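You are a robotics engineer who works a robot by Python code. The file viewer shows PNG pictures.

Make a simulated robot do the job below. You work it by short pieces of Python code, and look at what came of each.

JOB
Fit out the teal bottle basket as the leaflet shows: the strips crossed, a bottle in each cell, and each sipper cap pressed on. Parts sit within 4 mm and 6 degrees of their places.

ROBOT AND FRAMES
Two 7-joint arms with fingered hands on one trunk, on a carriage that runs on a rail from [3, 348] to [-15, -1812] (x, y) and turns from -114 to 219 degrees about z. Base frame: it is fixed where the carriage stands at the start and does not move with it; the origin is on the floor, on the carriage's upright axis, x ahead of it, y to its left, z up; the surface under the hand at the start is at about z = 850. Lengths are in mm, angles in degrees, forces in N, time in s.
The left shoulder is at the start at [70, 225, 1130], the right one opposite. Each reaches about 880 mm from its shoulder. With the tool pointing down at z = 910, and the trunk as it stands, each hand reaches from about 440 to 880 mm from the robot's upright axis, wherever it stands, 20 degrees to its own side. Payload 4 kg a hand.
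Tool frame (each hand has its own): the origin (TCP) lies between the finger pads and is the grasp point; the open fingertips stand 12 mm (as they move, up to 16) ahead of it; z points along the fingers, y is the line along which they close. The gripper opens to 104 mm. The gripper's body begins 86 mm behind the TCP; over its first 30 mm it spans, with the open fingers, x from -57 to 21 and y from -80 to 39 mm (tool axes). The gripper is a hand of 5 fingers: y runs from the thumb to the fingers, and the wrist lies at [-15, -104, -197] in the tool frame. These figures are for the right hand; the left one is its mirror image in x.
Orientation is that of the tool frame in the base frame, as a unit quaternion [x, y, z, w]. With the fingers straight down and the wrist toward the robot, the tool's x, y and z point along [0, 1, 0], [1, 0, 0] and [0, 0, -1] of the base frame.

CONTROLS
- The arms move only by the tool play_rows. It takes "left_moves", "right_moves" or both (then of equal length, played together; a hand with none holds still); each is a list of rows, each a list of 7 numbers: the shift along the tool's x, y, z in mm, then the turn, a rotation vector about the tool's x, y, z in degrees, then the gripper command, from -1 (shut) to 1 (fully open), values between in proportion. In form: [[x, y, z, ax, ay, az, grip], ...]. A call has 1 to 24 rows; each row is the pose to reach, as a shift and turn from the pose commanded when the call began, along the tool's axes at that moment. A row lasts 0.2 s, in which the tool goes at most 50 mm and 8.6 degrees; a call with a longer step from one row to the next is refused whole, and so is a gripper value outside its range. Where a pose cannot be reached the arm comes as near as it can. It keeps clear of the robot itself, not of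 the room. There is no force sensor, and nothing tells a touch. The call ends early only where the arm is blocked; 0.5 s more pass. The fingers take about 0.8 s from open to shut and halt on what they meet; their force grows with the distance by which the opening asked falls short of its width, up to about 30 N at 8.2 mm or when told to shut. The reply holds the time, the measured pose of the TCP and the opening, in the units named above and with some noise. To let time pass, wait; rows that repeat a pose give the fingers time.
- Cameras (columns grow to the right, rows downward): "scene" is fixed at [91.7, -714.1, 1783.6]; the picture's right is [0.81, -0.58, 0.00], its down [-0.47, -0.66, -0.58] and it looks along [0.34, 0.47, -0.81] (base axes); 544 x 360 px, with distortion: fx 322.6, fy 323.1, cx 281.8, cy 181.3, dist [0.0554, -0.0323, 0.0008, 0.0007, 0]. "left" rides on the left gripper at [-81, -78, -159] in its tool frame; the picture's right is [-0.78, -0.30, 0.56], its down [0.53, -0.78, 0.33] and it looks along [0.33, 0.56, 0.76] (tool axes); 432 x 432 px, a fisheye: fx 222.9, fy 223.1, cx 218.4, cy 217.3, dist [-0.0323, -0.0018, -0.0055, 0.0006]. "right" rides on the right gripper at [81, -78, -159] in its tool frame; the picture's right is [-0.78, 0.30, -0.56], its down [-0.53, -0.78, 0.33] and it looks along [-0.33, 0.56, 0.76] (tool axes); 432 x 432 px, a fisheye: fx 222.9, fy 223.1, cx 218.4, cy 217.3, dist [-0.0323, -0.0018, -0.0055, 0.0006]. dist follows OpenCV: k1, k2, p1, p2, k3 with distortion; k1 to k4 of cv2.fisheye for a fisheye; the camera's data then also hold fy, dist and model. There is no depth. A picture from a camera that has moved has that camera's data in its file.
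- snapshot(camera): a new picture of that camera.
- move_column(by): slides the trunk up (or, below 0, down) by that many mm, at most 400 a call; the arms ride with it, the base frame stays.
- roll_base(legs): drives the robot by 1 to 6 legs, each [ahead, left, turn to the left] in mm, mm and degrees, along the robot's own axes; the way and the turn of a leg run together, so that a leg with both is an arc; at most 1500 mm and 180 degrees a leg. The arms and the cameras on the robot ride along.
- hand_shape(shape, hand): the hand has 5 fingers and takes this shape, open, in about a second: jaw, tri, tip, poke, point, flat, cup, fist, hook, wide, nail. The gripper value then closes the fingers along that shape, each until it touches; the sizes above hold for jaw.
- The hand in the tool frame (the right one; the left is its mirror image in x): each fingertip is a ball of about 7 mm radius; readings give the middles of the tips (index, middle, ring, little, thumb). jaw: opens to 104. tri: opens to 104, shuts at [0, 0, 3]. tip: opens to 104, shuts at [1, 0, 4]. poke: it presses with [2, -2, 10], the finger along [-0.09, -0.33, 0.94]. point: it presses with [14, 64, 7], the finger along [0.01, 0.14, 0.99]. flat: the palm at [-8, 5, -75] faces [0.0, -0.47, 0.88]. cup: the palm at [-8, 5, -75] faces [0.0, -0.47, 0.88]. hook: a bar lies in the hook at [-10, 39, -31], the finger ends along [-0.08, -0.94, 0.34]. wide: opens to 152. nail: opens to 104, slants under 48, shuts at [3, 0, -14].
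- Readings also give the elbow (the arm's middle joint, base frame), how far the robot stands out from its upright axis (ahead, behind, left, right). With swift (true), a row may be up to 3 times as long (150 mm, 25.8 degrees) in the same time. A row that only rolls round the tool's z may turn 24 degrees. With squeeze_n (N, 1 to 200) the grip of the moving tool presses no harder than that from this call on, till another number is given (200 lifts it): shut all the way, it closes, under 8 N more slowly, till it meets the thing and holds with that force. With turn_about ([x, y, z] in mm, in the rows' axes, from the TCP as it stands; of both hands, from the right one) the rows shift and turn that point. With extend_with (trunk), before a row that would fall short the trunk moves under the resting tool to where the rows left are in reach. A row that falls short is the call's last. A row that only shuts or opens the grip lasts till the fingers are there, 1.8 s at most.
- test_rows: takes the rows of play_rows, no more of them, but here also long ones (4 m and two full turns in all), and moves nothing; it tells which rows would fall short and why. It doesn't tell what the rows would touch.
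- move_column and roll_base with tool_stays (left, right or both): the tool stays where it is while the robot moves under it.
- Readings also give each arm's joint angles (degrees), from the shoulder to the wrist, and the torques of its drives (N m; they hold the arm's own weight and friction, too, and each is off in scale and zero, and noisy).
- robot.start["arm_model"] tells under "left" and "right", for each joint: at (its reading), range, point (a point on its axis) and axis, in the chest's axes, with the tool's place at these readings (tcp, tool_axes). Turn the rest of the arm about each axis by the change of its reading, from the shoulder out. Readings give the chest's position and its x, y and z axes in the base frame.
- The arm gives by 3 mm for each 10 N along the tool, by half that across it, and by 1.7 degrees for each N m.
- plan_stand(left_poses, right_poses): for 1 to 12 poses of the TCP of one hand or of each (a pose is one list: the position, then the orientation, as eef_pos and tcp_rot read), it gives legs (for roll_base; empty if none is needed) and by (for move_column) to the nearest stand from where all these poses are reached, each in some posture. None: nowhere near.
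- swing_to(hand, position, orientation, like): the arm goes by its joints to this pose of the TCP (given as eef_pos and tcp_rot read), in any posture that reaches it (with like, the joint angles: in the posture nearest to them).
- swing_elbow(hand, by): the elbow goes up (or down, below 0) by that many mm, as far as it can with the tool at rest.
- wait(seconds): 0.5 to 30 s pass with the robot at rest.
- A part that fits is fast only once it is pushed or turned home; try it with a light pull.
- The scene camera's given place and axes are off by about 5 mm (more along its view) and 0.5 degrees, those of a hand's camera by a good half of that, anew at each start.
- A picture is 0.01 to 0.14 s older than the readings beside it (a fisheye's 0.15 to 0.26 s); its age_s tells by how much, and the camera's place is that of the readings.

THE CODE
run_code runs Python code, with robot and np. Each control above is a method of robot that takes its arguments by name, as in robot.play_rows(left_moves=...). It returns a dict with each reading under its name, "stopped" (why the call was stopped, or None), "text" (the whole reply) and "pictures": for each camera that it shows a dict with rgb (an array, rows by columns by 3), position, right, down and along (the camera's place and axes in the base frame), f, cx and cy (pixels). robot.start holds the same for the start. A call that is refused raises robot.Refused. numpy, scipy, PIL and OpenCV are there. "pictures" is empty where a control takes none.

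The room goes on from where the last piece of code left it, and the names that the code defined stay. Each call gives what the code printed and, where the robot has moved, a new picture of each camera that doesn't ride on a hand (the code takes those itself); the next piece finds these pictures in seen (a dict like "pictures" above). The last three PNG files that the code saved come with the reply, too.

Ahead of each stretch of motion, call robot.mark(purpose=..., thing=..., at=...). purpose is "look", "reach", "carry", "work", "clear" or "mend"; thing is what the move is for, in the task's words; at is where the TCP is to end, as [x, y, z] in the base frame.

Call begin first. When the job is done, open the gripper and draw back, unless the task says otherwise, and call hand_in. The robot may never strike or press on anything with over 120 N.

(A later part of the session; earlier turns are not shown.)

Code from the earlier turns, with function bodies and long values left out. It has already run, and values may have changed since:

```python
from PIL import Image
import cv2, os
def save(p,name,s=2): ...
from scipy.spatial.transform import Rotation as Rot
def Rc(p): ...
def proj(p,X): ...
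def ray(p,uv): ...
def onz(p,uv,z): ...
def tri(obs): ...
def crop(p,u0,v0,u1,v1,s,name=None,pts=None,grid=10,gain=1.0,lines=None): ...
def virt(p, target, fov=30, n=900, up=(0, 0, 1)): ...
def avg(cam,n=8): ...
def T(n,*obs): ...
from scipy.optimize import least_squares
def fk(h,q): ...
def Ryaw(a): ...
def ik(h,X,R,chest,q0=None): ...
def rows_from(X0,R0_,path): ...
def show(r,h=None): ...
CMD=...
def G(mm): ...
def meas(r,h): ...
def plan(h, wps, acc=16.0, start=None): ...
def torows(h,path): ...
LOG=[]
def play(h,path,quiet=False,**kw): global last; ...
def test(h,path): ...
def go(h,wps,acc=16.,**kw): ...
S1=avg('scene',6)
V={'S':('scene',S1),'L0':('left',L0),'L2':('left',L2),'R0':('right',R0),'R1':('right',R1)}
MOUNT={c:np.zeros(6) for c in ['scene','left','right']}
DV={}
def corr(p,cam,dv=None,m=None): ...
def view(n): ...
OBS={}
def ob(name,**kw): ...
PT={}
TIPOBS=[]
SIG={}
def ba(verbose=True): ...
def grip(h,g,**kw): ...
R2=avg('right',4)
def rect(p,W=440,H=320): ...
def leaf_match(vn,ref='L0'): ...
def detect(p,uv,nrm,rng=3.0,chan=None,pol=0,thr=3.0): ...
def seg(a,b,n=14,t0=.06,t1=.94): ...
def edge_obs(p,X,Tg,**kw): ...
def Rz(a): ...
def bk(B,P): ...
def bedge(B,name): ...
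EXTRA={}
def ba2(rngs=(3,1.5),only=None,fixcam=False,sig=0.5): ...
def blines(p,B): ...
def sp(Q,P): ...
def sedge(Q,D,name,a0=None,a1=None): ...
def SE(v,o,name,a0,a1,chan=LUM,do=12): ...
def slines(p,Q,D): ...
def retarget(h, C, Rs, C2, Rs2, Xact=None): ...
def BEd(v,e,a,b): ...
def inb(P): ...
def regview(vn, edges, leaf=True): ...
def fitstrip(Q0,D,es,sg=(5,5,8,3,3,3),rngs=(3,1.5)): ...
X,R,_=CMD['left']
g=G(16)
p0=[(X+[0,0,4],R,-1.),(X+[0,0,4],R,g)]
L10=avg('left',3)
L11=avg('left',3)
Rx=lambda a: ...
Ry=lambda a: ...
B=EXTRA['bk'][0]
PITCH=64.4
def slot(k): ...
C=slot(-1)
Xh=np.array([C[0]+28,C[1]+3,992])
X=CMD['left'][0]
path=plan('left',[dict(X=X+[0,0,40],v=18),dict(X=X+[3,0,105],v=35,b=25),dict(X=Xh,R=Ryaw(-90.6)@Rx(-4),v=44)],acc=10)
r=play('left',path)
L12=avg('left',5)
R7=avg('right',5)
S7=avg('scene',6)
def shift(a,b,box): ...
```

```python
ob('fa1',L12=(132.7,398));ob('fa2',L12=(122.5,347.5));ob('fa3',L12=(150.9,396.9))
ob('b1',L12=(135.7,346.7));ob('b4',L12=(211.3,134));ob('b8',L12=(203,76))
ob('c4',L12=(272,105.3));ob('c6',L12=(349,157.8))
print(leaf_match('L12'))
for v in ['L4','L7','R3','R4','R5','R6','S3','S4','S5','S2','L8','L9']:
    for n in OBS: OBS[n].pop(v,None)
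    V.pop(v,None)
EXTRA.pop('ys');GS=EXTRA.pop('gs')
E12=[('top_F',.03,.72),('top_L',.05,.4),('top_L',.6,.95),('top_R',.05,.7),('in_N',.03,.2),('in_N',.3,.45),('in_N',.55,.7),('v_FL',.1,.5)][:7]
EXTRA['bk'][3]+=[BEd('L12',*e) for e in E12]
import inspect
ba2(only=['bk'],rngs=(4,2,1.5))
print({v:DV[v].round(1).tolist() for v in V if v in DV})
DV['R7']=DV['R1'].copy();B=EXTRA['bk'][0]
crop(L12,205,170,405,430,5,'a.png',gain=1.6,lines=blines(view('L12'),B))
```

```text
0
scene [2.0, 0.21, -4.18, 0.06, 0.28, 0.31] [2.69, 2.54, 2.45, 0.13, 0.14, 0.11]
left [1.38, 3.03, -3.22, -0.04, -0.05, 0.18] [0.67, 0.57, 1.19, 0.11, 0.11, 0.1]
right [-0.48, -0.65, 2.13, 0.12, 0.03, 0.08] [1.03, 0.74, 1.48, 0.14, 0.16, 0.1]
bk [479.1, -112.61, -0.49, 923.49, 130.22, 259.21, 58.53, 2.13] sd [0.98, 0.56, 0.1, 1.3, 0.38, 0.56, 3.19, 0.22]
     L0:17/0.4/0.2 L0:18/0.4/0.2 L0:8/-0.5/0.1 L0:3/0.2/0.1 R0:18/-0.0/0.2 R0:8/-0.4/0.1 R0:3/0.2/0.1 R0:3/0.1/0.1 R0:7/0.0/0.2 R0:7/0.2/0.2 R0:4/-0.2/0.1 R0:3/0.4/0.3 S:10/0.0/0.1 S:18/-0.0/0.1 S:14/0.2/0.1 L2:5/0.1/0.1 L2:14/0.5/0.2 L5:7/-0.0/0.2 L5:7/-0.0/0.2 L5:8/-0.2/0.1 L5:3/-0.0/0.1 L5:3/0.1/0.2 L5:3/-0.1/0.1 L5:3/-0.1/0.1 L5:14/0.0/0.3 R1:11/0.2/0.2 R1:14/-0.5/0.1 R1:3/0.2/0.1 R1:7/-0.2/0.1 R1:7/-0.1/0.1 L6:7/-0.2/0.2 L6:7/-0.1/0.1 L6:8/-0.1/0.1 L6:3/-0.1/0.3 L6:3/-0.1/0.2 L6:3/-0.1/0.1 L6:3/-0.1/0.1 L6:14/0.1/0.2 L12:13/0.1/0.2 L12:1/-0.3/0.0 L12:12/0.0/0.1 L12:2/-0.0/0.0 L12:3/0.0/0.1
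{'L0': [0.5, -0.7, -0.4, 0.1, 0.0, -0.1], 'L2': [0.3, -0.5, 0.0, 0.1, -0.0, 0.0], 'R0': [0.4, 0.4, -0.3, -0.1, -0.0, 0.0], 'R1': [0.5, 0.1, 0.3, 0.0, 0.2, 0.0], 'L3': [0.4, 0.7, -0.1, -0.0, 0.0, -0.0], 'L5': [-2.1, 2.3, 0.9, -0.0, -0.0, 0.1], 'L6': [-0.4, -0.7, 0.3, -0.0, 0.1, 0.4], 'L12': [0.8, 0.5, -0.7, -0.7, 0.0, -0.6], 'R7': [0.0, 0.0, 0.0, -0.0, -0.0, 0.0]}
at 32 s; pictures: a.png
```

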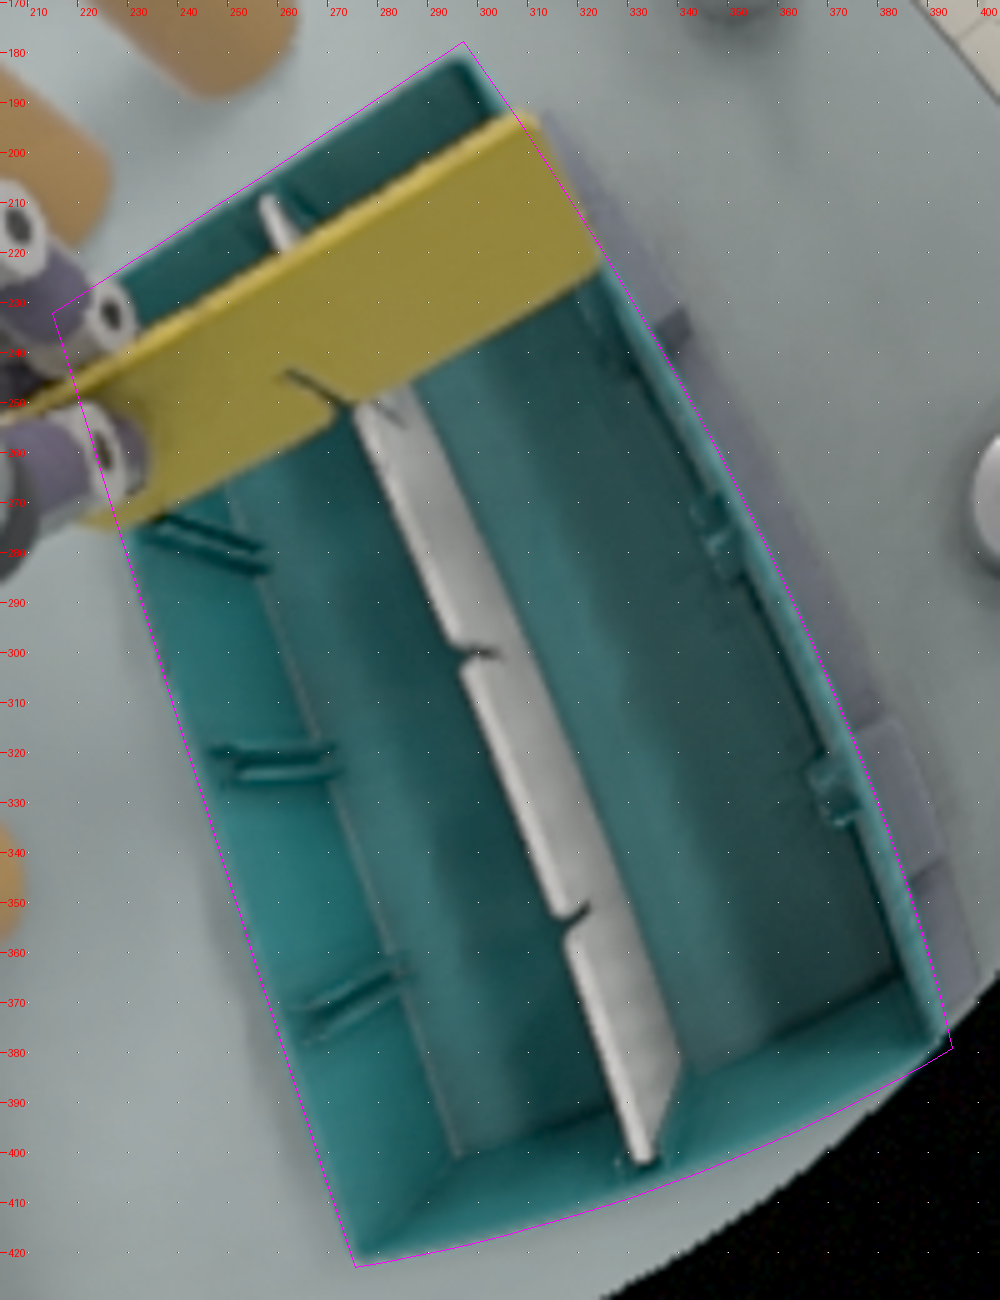

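```python
last=robot.wait(seconds=0.5);print(meas(last,'left')[0],CMD['left'][0],last['right_eef_pos'])
L13=avg('left',5);R8=avg('right',5);S8=avg('scene',6)
for k in ['position','right','down','along']: R8[k]=R2[k]
print(shift(L12,L13,(290,290,380,400)),shift(L12,L13,(115,335,170,415)),shift(L12,L13,(270,200,320,230)),shift(R7,R8,(5,130,40,170)))
V['L13']=('left',L13);V['R8']=('right',R8);V['S8']=('scene',S8)
for v in ['R7','S7']: V.pop(v)
def track(a,b,uv,h=7):
    u,v=int(round(uv[0])),int(round(uv[1]));s,cc=shift(a,b,(u-h,v-h,u+h+1,v+h+1));return np.array(uv)+s
for n in OBS:
    if 'L12' in OBS[n]:
        try: OBS[n]['L13']=track(L12,L13,OBS[n]['L12'],10)
        except Exception as e: print(n,'lost')
        OBS[n].pop('L12')
V.pop('L12')
EXTRA['bk'][3]=[e for e in EXTRA['bk'][3] if e[0]!='L12']+[BEd('L13',*e) for e in E12]
DVS={'L5':np.array([2.5]*3+[.15]*3),'L2':np.array([1.5]*3+[.15]*3),'L6':np.array([1.]*3+[.3]*3),'L3':np.array([1.]*3+[.12]*3)}
DV0=np.array([.7]*3+[.1]*3)
def ba2(rngs=(3,1.5),only=None,fixcam=False,sig=0.5,quiet=False):
    names=[] if fixcam else [n for n in OBS if len([v for v in OBS[n] if v in V])>=2];vs=[] if fixcam else [v for v in V if V[v][0]!='scene'];cams=[] if fixcam else ['scene','left','right']
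    ex=only or list(EXTRA)
    idx={v:([i for i,n in enumerate(names) if v in OBS[n]]) for v in V}
    uvs={v:np.array([OBS[names[i]][v] for i in idx[v]]) for v in V}
    sg={v:np.array([SIG.get(names[i],0.6) for i in idx[v]])[:,None] for v in V}
    for rg in rngs:
        parts=[MOUNT[c] for c in cams]+[DV.get(v,np.zeros(6)) for v in vs]+[PT[n] if n in PT else tri([(view(k),uv) for k,uv in OBS[n].items()])[0] for n in names]+[EXTRA[e][0] for e in ex]
        off=np.r_[0,np.cumsum([len(a) for a in parts])];x0=np.concatenate(parts);nb=len(cams)+len(vs);ne=nb+len(names)
        E=[];VW={v:view(v) for v in V}
        for k,e in enumerate(ex):
            for v,fn,kw in EXTRA[e][3]:
                X,Tg=fn(EXTRA[e][0],VW[v]);q,nrm,ok=edge_obs(VW[v],X,Tg,rng=rg,**kw)
                if ok.any(): E.append((k,v,fn,q[ok],nrm[ok],ok))
        def f(x,det=False):
            g=lambda i:x[off[i]:off[i+1]]
            out=[];D={}
            if fixcam: W=VW
            else:
                m={c:g(i) for i,c in enumerate(cams)};dv={v:g(3+i) for i,v in enumerate(vs)};X=x[off[nb]:off[ne]].reshape(-1,3)
                out=[m['scene']/[4,4,7,.4,.4,.4],m['left']/[2.5,2.5,4,.3,.3,.3],m['right']/[2.5,2.5,4,.3,.3,.3]]+[dv[v]/DVS.get(v,DV0) for v in vs]
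                W={v:corr(V[v][1],V[v][0],dv.get(v),m[V[v][0]]) for v in V}
                for v in V:
                    if idx[v]: out.append(((proj(W[v],X[idx[v]])-uvs[v])/sg[v]).ravel())
                for cam,p,Xw,uv in TIPOBS: out.append(((proj(corr(p,cam,None,m[cam]),Xw)-uv)/1.0).ravel())
            for k,e in enumerate(ex): out.append((g(ne+k)-EXTRA[e][1])/EXTRA[e][2])
            for j,(k,v,fn,q,nrm,ok) in enumerate(E):
                r=((proj(W[v],fn(g(ne+k),W[v])[0][ok])-q)*nrm).sum(1);D[j]=r;out.append(r/sig)
            return D if det else np.concatenate(out)
        s=least_squares(f,x0,loss='soft_l1',f_scale=1.5,max_nfev=10,x_scale='jac');x=s.x;g=lambda i:x[off[i]:off[i+1]].copy()
        sd=np.sqrt(np.diag(np.linalg.inv(s.jac.T@s.jac)))
        for i,c in enumerate(cams): MOUNT[c]=g(i)
        for i,v in enumerate(vs): DV[v]=g(3+i)
        for i,n in enumerate(names): PT[n]=g(nb+i)
        for k,e in enumerate(ex): EXTRA[e][0]=g(ne+k)
    for i,c in enumerate(cams): print(c,MOUNT[c].round(2).tolist(),sd[6*i:6*i+6].round(2).tolist())
    D=f(x,True)
    for k,e in enumerate(ex):
        if quiet: continue
        print(e,EXTRA[e][0].round(2).tolist(),'sd',sd[off[ne+k]:off[ne+k+1]].round(2).tolist())
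        print('    ',' '.join('%s:%d/%.1f/%.1f'%(E[j][1],len(D[j]),D[j].mean(),D[j].std()) for j in D if E[j][0]==k))
ba2(only=['bk'],rngs=(4,2,1.5))
print({v:DV[v].round(1).tolist() for v in V if v in DV})
DV['R8']=DV['R1'].copy();B=EXTRA['bk'][0]
crop(L13,205,170,405,430,5,'a.png',gain=1.6,lines=blines(view('L13'),B))
```

```text
[ 509.9 -171.1  993.2] [ 508.9 -171.5  992. ] [437.2, -501.9, 1141.4]
([4.119999885559082, 2.680000066757202], 0.961) ([2.309999942779541, 5.210000038146973], 0.961) ([0.4099999964237213, -0.25999999046325684], 0.96) ([0.949999988079071, 0.6700000166893005], 0.991)
fa3 lost
scene [1.1, -1.07, -0.72, 0.08, 0.23, 0.4] [2.66, 2.57, 2.61, 0.13, 0.13, 0.11]
left [0.66, 3.74, -2.7, 0.09, -0.02, 0.28] [0.67, 0.6, 1.13, 0.11, 0.12, 0.11]
right [-1.39, -1.69, 1.4, 0.01, -0.06, 0.12] [0.89, 0.74, 1.48, 0.14, 0.16, 0.11]
bk [478.49, -110.44, -0.55, 924.39, 129.58, 258.48, 59.43, 1.92] sd [0.82, 0.56, 0.12, 1.44, 0.43, 0.69, 3.15, 0.21]
     L0:17/0.4/0.2 L0:18/0.4/0.1 L0:8/-0.5/0.1 L0:3/0.3/0.1 R0:18/0.0/0.2 R0:8/-0.3/0.1 R0:3/0.1/0.1 R0:3/0.1/0.1 R0:7/-0.0/0.2 R0:7/0.1/0.2 R0:4/-0.2/0.1 R0:3/0.4/0.3 S:10/0.0/0.1 S:18/-0.1/0.1 S:14/0.2/0.1 L2:5/0.1/0.1 L2:14/0.4/0.2 L5:7/-0.1/0.2 L5:7/-0.1/0.2 L5:8/-0.0/0.1 L5:3/0.1/0.1 L5:3/0.1/0.2 L5:3/-0.1/0.1 L5:3/-0.2/0.1 L5:14/-0.0/0.3 R1:11/0.2/0.2 R1:14/-0.5/0.1 R1:3/0.1/0.1 R1:7/-0.2/0.1 R1:7/-0.1/0.1 L6:7/-0.2/0.2 L6:7/0.0/0.1 L6:8/-0.1/0.1 L6:3/0.0/0.3 L6:3/0.1/0.2 L6:3/-0.1/0.1 L6:3/-0.0/0.1 L6:14/0.1/0.2 L13:13/0.0/0.2 L13:7/-0.0/0.1 L13:12/-0.0/0.1 L13:1/-0.2/0.0 L13:3/-0.1/0.1 L13:2/0.1/0.1
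{'L0': [0.6, -0.2, -0.2, 0.0, -0.0, -0.1], 'L2': [0.5, -0.8, 0.1, 0.1, -0.1, -0.0], 'R0': [0.2, 0.2, -0.4, -0.0, -0.1, 0.0], 'R1': [0.4, -0.1, 0.4, 0.0, 0.1, 0.0], 'L3': [0.2, 0.8, -0.2, -0.0, -0.0, -0.0], 'L5': [-3.7, 3.7, 0.9, -0.0, 0.0, 0.0], 'L6': [-1.7, -0.1, 0.2, -0.2, 0.1, 0.4], 'L13': [0.3, 0.5, 0.1, -0.0, 0.1, 0.0], 'R8': [0.0, 0.0, -0.0, -0.0, -0.0, -0.0]}
at 33 s; pictures: scene, a.png
```

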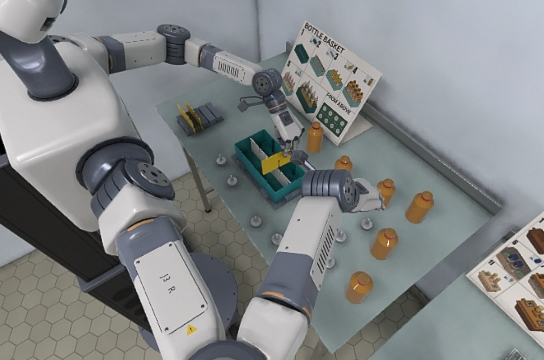

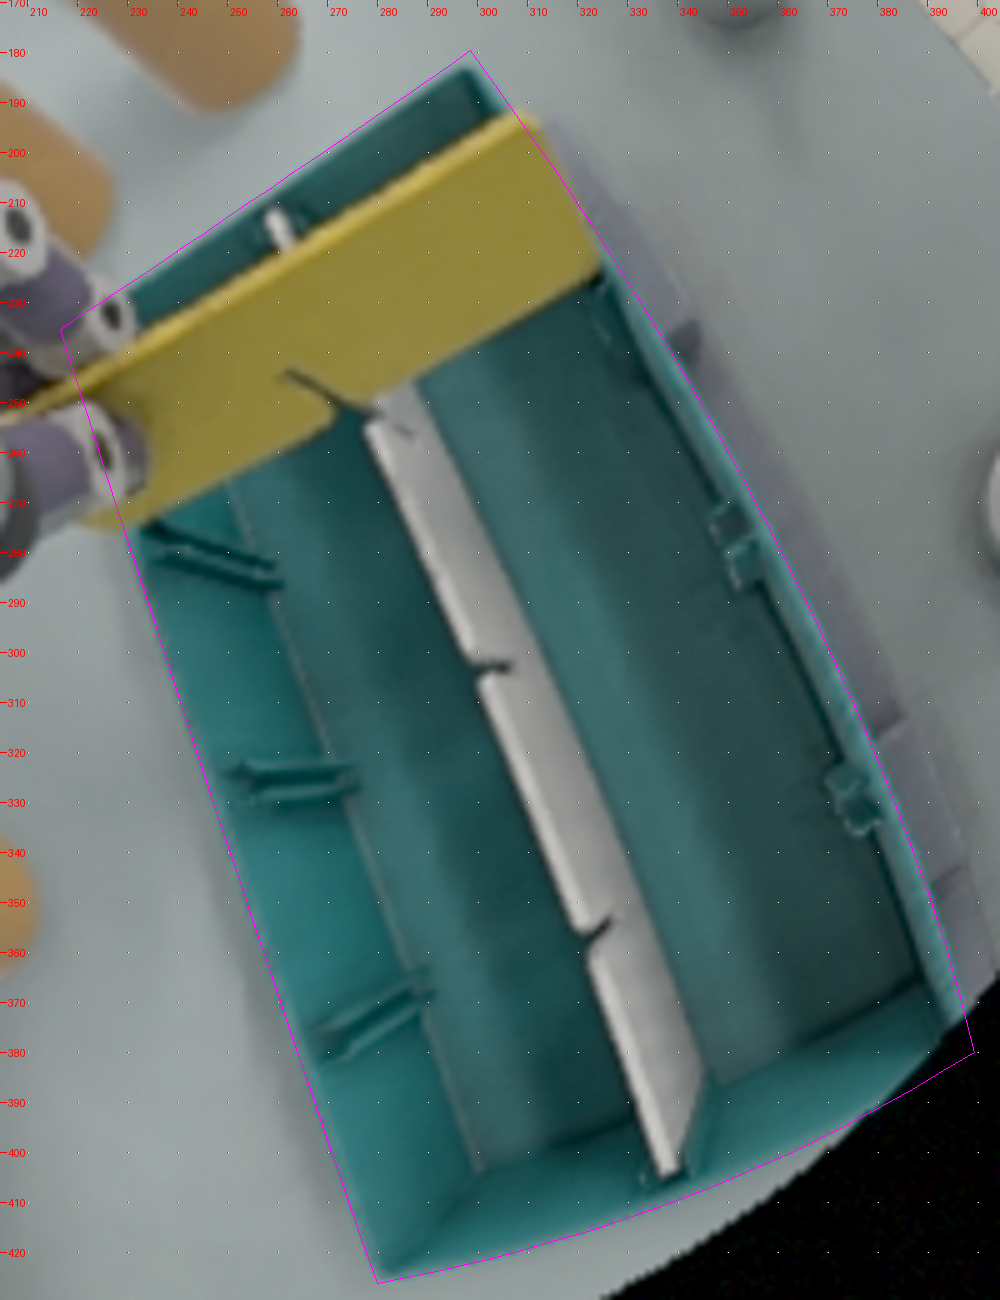

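```python
DY=np.array([121.,64.,3.8])
def Qof(C,R): return np.r_[C,np.degrees(Rot.from_matrix(R).as_rotvec())]
def Rof(Q): return Rot.from_rotvec(np.radians(Q[3:6])).as_matrix()
def yedges(l,r,s):
    es=[(l,'top_F',-55,8),(l,'bot_N',-55,-8),(l,'bot_N',8,55),(l,'R_N',6,58),(l,'L_N',52,60)]
    if r: es+=[(r,'top_N',-15,8),(r,'bot_F',-35,-8),(r,'bot_F',8,55),(r,'L_F',40,58)]
    if s: es+=[(s,'top_N',-55,5),(s,'bot_F',-55,-8),(s,'bot_F',8,35),(s,'R_N',8,56)]
    return es
def fity(l,r,s,Q0,sd=(.01,.01,.01),rngs=(4,2.5,1.5),es=None):
    Z=np.r_[Q0,DY];EXTRA['tmp']=[Z,Z.copy(),np.r_[5,5,6,4,4,4,sd],[SE(v,0,n,a,b,chan=None,do=6) for v,n,a,b in (es or yedges(l,r,s))]]
    ba2(rngs=rngs,only=['tmp'],fixcam=True);Z=EXTRA.pop('tmp')[0];Q=Z[:6];D=Z[6:]
    print('rel rot (basket axes)',np.degrees(Rot.from_matrix(Rz(B[2]).T@Rof(Q)@Rz(90)).as_rotvec()).round(2).tolist())
    print(inb(sp(Q,[(0,-D[0]/2,0),(0,D[0]/2,0),(0,-D[0]/2,-D[1]),(0,D[0]/2,-D[1])])).round(1).tolist())
    return Q,D
Q,D=fity('L13','R8','S8',Qof([480,-174,1004],Rz(-90.6)),sd=(3,3,.2))
crop(L13,205,180,345,300,8,'a.png',gain=1.5,lines=slines(view('L13'),Q,D)+[proj(view('L13'),bk(B,[(x,k*PITCH,z) for z in(-5,-68)])) for k in(-1,0,1) for x in(57,0)],grid=0)
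crop(R8,0,110,70,200,9,'b.png',gain=1.4,lines=slines(view('R8'),Q,D),grid=0)
crop(S8,250,140,305,190,14,'c.png',gain=1.2,lines=slines(view('S8'),Q,D),grid=0)
```

```text
tmp [478.16, -172.03, 1012.05, -0.2, 2.14, -93.42, 122.71, 72.11, 3.93] sd [0.39, 0.27, 0.4, 0.32, 0.37, 0.21, 0.58, 0.6, 0.23]
     L13:12/-0.1/0.5 L13:9/0.1/0.3 L13:9/-0.2/0.1 L13:12/-0.2/0.3 L13:2/-0.3/0.1 R8:4/-0.6/0.1 R8:5/-0.4/0.2 R8:9/-0.2/0.1 R8:4/-0.2/0.3 S8:12/0.2/0.1 S8:9/0.2/0.2 S8:5/0.4/0.1 S8:12/-0.9/0.3
rel rot (basket axes) [1.22, 1.48, -2.88]
[[-61.0, -58.5, 89.3], [61.5, -64.7, 86.0], [-62.8, -57.0, 17.2], [59.7, -63.1, 14.0]]
at 33 s; pictures: a.png, b.png, c.png
```

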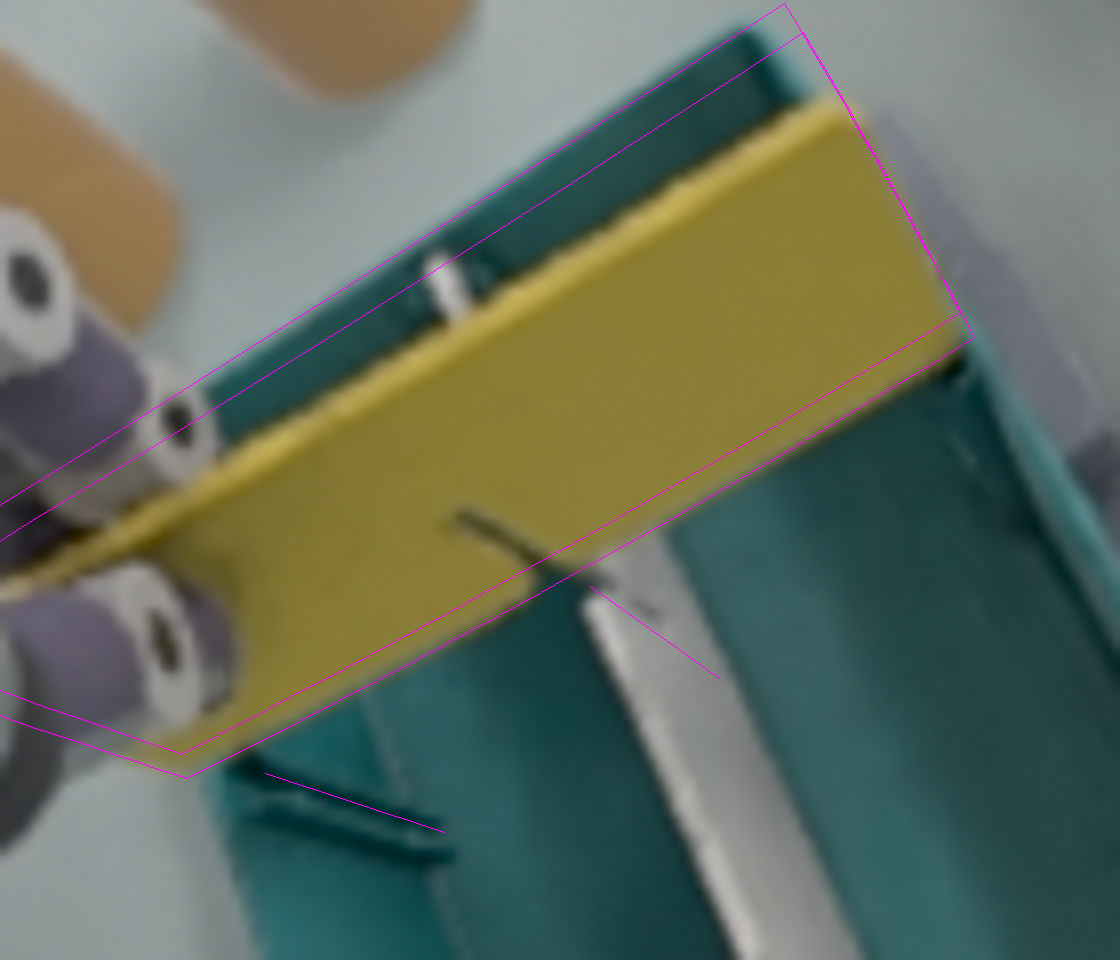

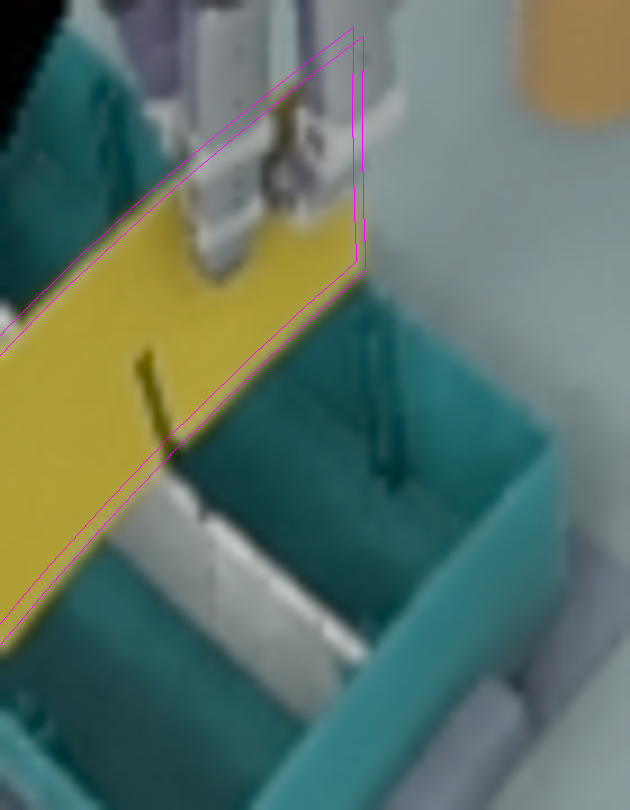

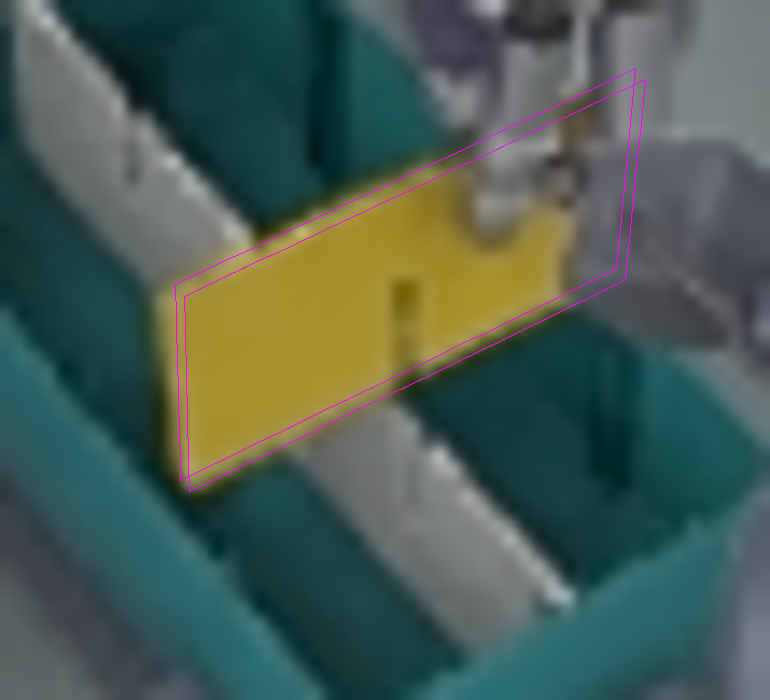

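```python
def fity(l,r,s,Q0,sd=(.01,.01,.01),es=None):
    Z=np.r_[Q0,DY];es=es or yedges(l,r,s)
    for chan,rngs in[((.6,.4,-1),(9,4,2)),(None,(1.3,1.0))]:
        EXTRA['tmp']=[Z,np.r_[Q0,DY],np.r_[5,5,6,4,4,4,sd],[SE(v,0,n,a,b,chan=chan,do=6) for v,n,a,b in es]]
        ba2(rngs=rngs,only=['tmp'],fixcam=True,quiet=chan is not None);Z=EXTRA.pop('tmp')[0]
    Q=Z[:6];D=Z[6:]
    print('rel rot (basket axes)',np.degrees(Rot.from_matrix(Rz(B[2]).T@Rof(Q)@Rz(90)).as_rotvec()).round(2).tolist())
    print(inb(sp(Q,[(0,-D[0]/2,0),(0,D[0]/2,0),(0,-D[0]/2,-D[1]),(0,D[0]/2,-D[1])])).round(1).tolist())
    return Q,D
Q,D=fity('L13','R8','S8',Qof([477,-172,1004],Rz(-90.6)),sd=(3,3,.2))
crop(L13,205,180,345,300,8,'a.png',gain=1.5,lines=slines(view('L13'),Q,D),grid=0)
crop(R8,0,110,70,200,9,'b.png',gain=1.4,lines=slines(view('R8'),Q,D),grid=0)
crop(S8,250,140,305,190,14,'c.png',gain=1.2,lines=slines(view('S8'),Q,D),grid=0)
```

```text
tmp [477.53, -166.7, 1005.26, -3.29, -2.2, -93.5, 121.63, 65.65, 3.85] sd [0.34, 0.23, 0.37, 0.3, 0.33, 0.19, 0.5, 0.57, 0.2]
     L13:12/-0.0/0.1 L13:9/-0.1/0.2 L13:9/0.1/0.2 L13:13/-0.1/0.2 L13:3/0.1/0.0 R8:4/-0.3/0.0 R8:5/-0.3/0.1 R8:9/-0.2/0.1 R8:4/0.1/0.2 S8:12/0.1/0.3 S8:9/0.3/0.2 S8:5/0.4/0.1 S8:12/-0.4/0.1
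rel rot (basket axes) [-3.47, 0.67, -2.98]
[[-61.1, -53.1, 81.5], [60.3, -59.5, 80.3], [-62.0, -57.0, 16.0], [59.4, -63.4, 14.7]]
at 33 s; pictures: a.png, b.png, c.png
```

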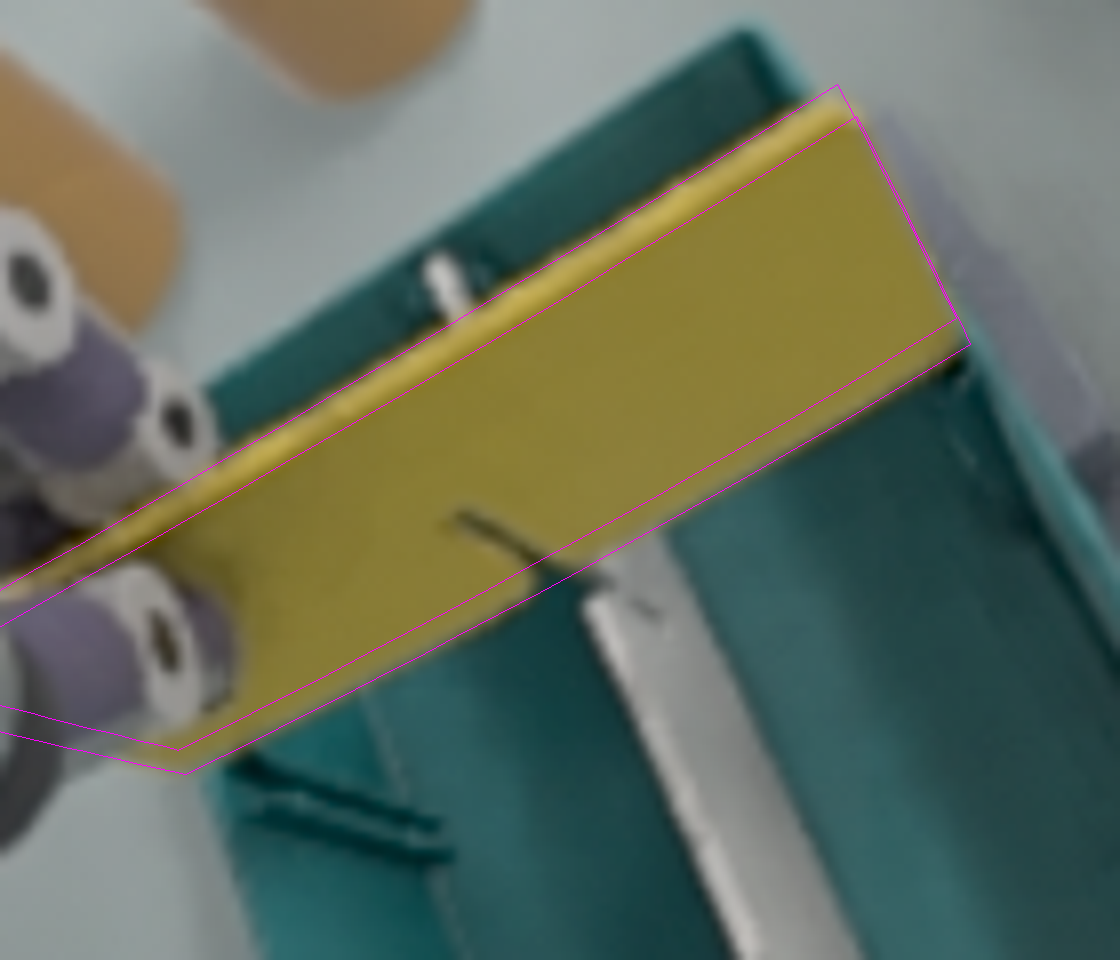

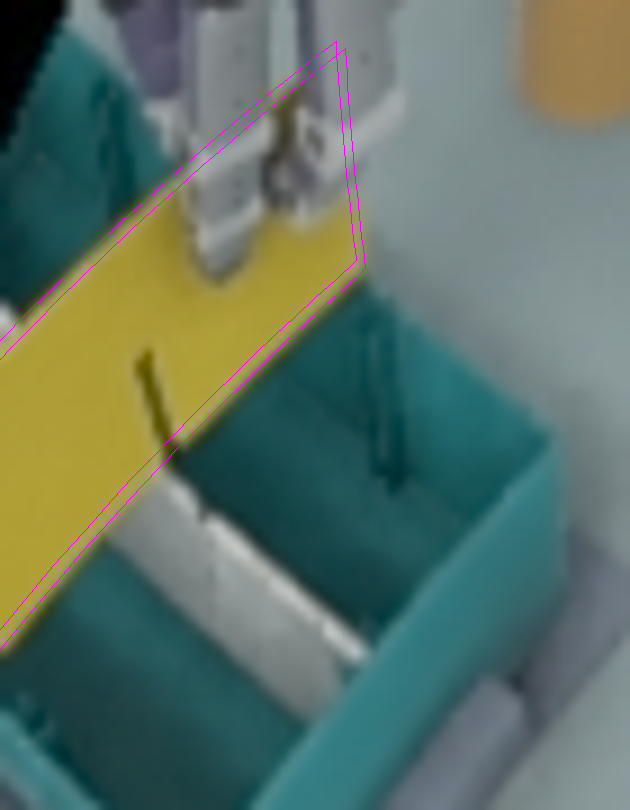

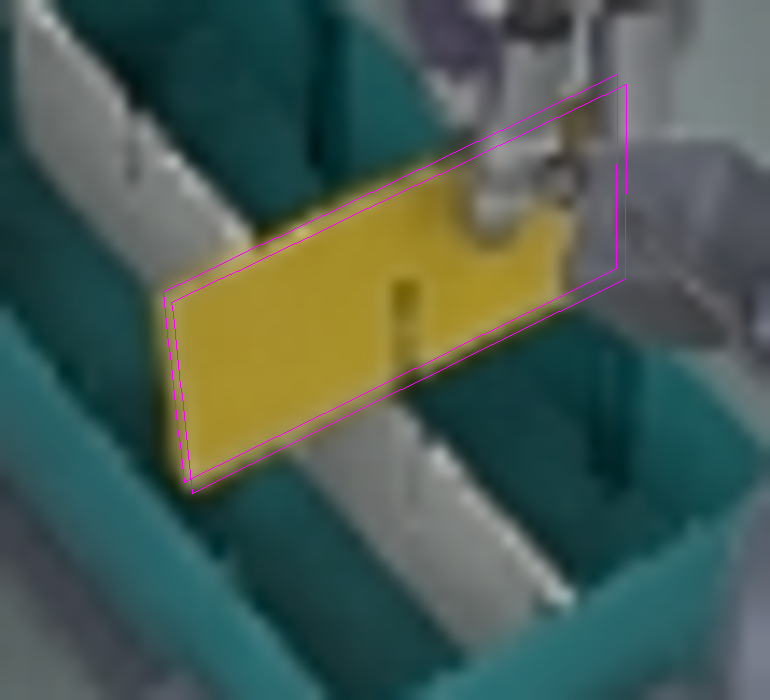

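```python
DY=np.array([121.3,65.2,3.85])
NV=[20]
def shots(h='left',wait=True,others=True):
    global last
    if wait: last=robot.wait(seconds=0.5)
    NV[0]+=1;k=NV[0];l=h[0].upper()+str(k);V[l]=(h,avg(h,4))
    if not others: return l
    s='S%d'%k;V[s]=('scene',avg('scene',5));r=None
    if h=='left':
        r='R%d'%k;p=avg('right',4)
        for q in ['position','right','down','along']: p[q]=R2[q]
        V[r]=('right',p);DV[r]=DV['R1'].copy()
    return l,r,s
def drop(*vs):
    for v in vs:
        if v: ARCH[v]=V.pop(v)
ARCH={}
def ytarget(k,dz): return slot(k)+[0,0,DY[1]+dz],Rz(B[2]-90)
X,R=retarget('left',Q[:3],Rof(Q),*ytarget(-1,4))
print(X,CMD['left'][0])
r=go('left',[dict(X=X,R=R,v=10)])
l,r_,s=shots()
def reg13(l,k):
    regview(l,[('top_F',.03,.72+(-1-k)*.25 if k<1 else .2),('top_L',.05,.4),('top_L',.6,.95),('top_R',.1,.7),('in_N',.03,.2),('in_N',.3,.45),('in_N',.55,.7)],leaf=False)
reg13(l,-1)
Q,D=fity(l,r_,s,Qof(*ytarget(-1,4)))
crop(V[l][1],205,180,365,330,8,'a.png',gain=1.7,lines=slines(view(l),Q,D)[:4],grid=0)
crop(V[r_][1],0,110,70,200,9,'b.png',gain=1.6,grid=0)
```

```text
[ 509.6 -177.2  980.5] [ 508.9 -171.5  992. ]
left 3 rows t 33.6 at [ 510.  -177.5  981.2] err [ 0.4 -0.3  0.7] rot [-0.15, -0.26, -0.07] gap 0.0 q [70, 20, -88, 87, 87, -49, -28] 
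L21 dv [0.61, 0.54, -0.56, -0.13, 0.07, -0.0] 0 [-0.0, -0.1, -0.1, 1.7, -0.1]
tmp [477.67, -173.51, 993.43, 0.65, 2.18, -93.6, 121.3, 65.2, 3.85] sd [0.2, 0.18, 0.26, 0.28, 0.27, 0.17, 0.01, 0.01, 0.01]
     L21:12/-0.0/0.1 L21:9/-0.1/0.2 L21:9/0.1/0.2 L21:13/-0.0/0.1 L21:3/-0.3/0.1 R21:4/-0.3/0.1 R21:5/-0.5/0.2 R21:9/-0.3/0.1 R21:4/0.2/0.2 S21:12/0.2/0.2 S21:9/0.3/0.1 S21:5/0.4/0.0 S21:12/-0.3/0.0
rel rot (basket axes) [1.78, 0.98, -3.06]
[[-60.8, -59.9, 70.1], [60.3, -66.3, 68.0], [-61.8, -57.8, 5.0], [59.3, -64.2, 2.8]]
at 34 s; pictures: scene, a.png, b.png
```

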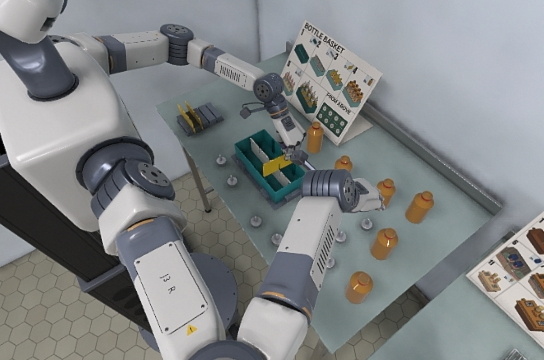

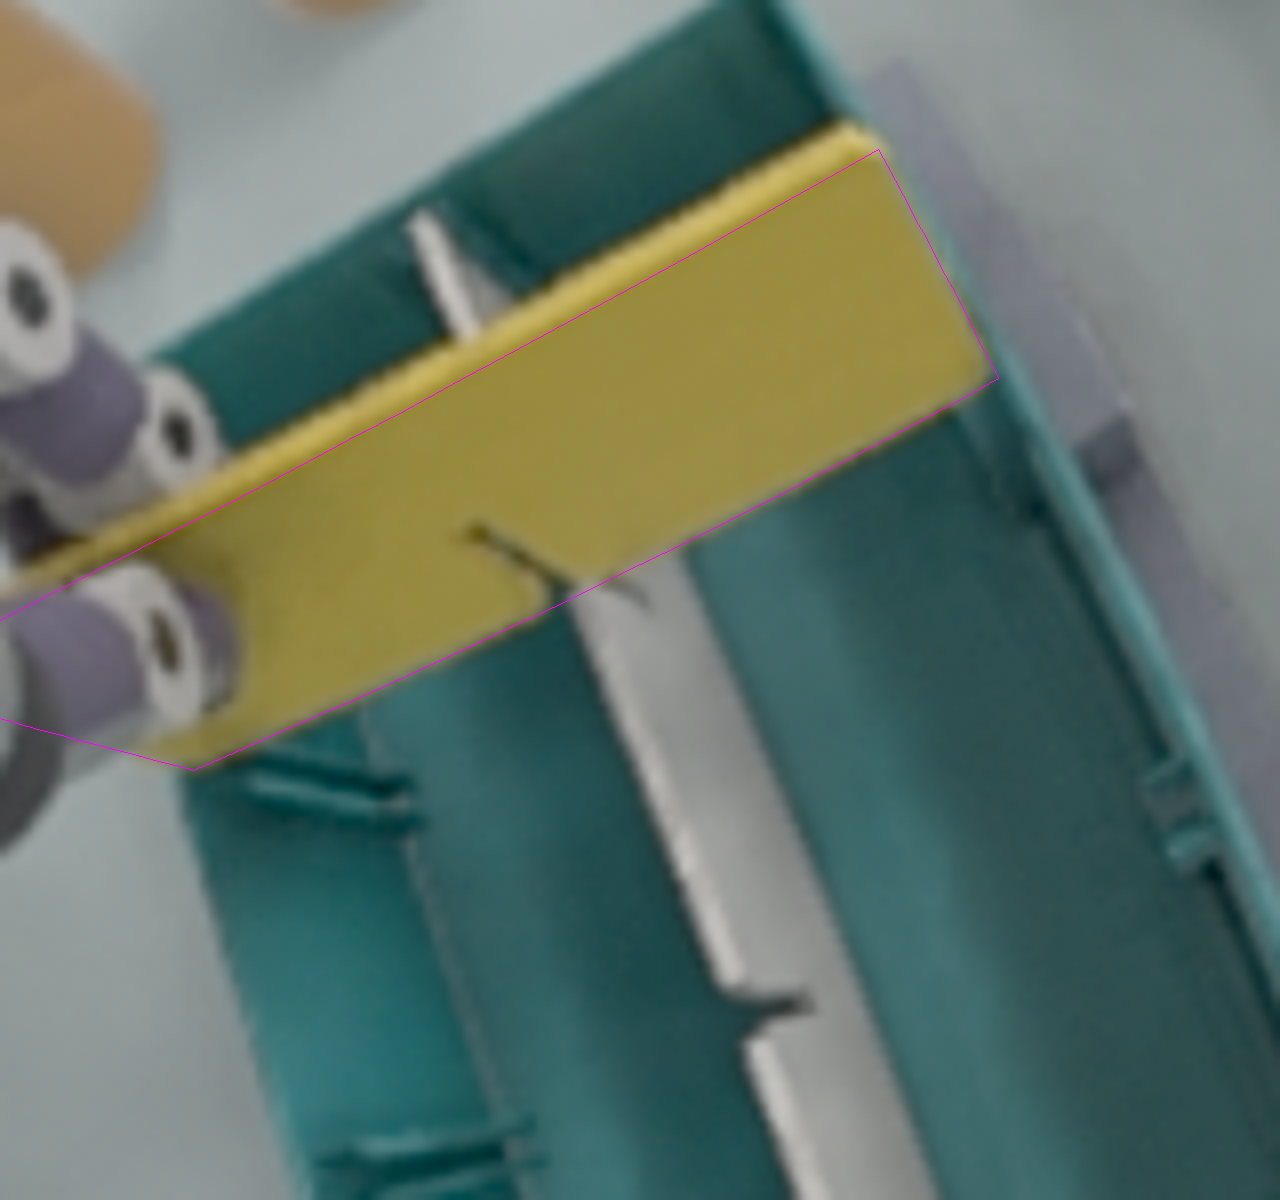

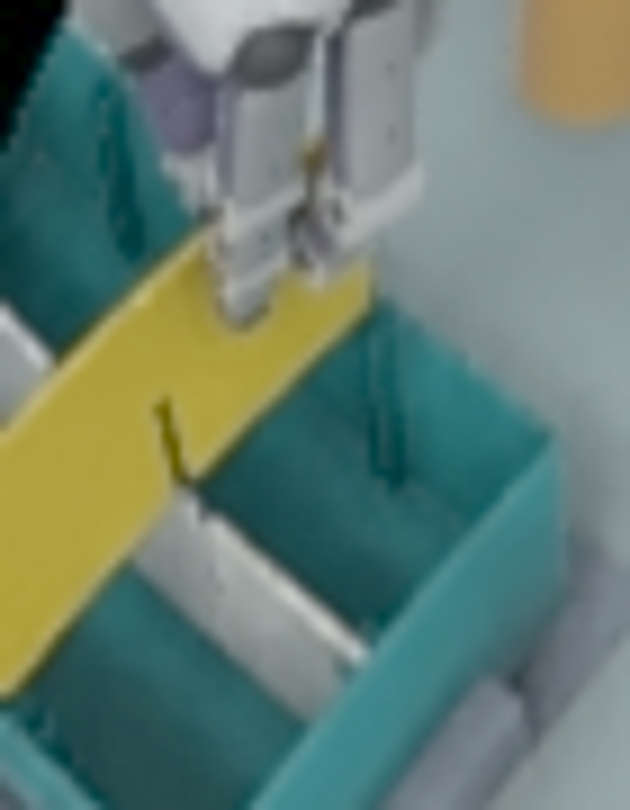

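```python
for e in LOG[-4:]: print(e[4]['clock'],e[4]['left_fingertips'])
print(last['clock'],last['left_fingertips'])
def intool(Q,l):
    X,R=meas(last,'left');return R.T@(Q[:3]-X),np.degrees(Rot.from_matrix((R@np.array([[0,1,0],[1,0,0],[0,0,-1.]])).T@Rof(Q)).as_rotvec())
print(intool(Q,l))
ims=[crop(p,180,200,270,290,5,gain=1.6,grid=0) for p in [L11,L12,L13,V[l][1]]]
W=Image.new('RGB',(900,900))
for i,im in enumerate(ims): W.paste(im,((i%2)*450,(i//2)*450))
W.save('a.png')
```

```text
26.7 [[-9.0, 14.6, 2.7], [9.0, 14.9, 3.5], [25.3, -5.9, -56.3], [35.6, -7.9, -61.8], [-0.3, -15.7, 1.8]]
27.8 [[-8.6, 3.2, 3.7], [9.0, 5.0, 3.3], [25.3, -5.9, -56.3], [35.6, -7.9, -61.8], [0.5, -8.8, 2.5]]
32.0 [[-10.4, 5.7, 5.1], [9.4, 5.9, 2.8], [26.0, -4.9, -66.4], [37.4, -4.9, -71.4], [0.4, -6.4, 2.6]]
33.6 [[-9.9, 4.7, 4.5], [7.3, 6.9, 3.4], [26.0, -4.9, -66.4], [37.4, -4.9, -71.4], [-0.8, -6.1, 3.2]]
34.1 [[-9.9, 4.7, 4.5], [7.3, 6.9, 3.4], [26.0, -4.9, -66.4], [37.4, -4.9, -71.4], [-0.8, -6.1, 3.2]]
(array([-31.9,  -5.2, -12.7]), array([-1.8,  2.5, -5.9]))
at 34 s; pictures: a.png
```

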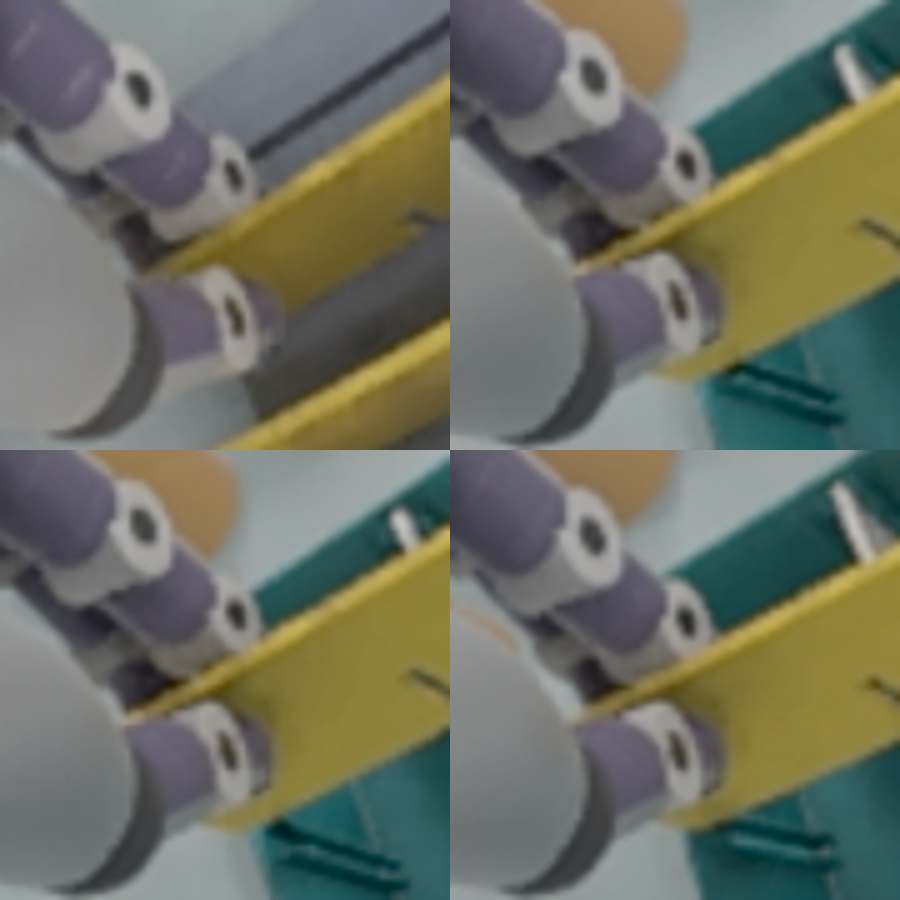

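```python
X,R=retarget('left',Q[:3],Rof(Q),*ytarget(-1,3))
print(X,CMD['left'][0])
r=go('left',[dict(X=X,R=R,v=6)]);print(r['left_fingertips'])
drop(l,r_,s);l,r_,s=shots()
reg13(l,-1)
Q,D=fity(l,r_,s,Qof(*ytarget(-1,3)));print(intool(Q,l),last['left_fingertips'])
crop(V[l][1],205,180,365,330,8,'a.png',gain=1.7,lines=slines(view(l),Q,D)[:4],grid=0)
crop(V[r_][1],0,110,70,200,9,'b.png',gain=1.6,grid=0)
```

```text
[ 510.2 -177.1  980.3] [ 509.6 -177.2  980.5]
left 4 rows t 35.2 at [ 509.1 -177.1  979.5] err [-1.1  0.  -0.8] rot [0.26, 0.0, -0.03] gap 0.0 q [69, 22, -88, 89, 84, -46, -23] 
[[-9.9, 4.7, 4.5], [10.2, 5.8, 2.7], [26.0, -4.9, -66.4], [37.4, -4.9, -71.4], [0.3, -6.3, 2.7]]
L22 dv [-0.21, 0.29, -1.19, -0.09, 0.0, 0.05] 0 [-0.2, -0.1, -0.1, 0.1, 0.3, 0.1]
tmp [477.93, -175.52, 992.12, 1.11, 0.48, -89.19, 121.3, 65.2, 3.85] sd [0.2, 0.19, 0.25, 0.29, 0.26, 0.17, 0.01, 0.01, 0.01]
     L22:12/-0.0/0.1 L22:9/-0.1/0.3 L22:9/0.1/0.1 L22:13/0.0/0.2 L22:3/-0.3/0.0 R22:4/-0.2/0.1 R22:5/-0.3/0.1 R22:9/-0.3/0.0 R22:3/0.1/0.1 S22:11/0.2/0.1 S22:9/0.3/0.1 S22:5/0.2/0.1 S22:12/-0.1/0.1
rel rot (basket axes) [1.02, -0.4, 1.36]
[[-60.6, -66.5, 67.3], [60.7, -63.7, 68.2], [-60.1, -65.4, 2.1], [61.1, -62.5, 3.0]]
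(array([-30.4,  -4. , -13.7]), array([-1.3,  3.1, -4.6])) [[-9.9, 4.7, 4.5], [10.2, 5.8, 2.7], [26.0, -4.9, -66.4], [37.4, -4.9, -71.4], [0.3, -6.3, 2.7]]
at 36 s; pictures: scene, a.png, b.png
```

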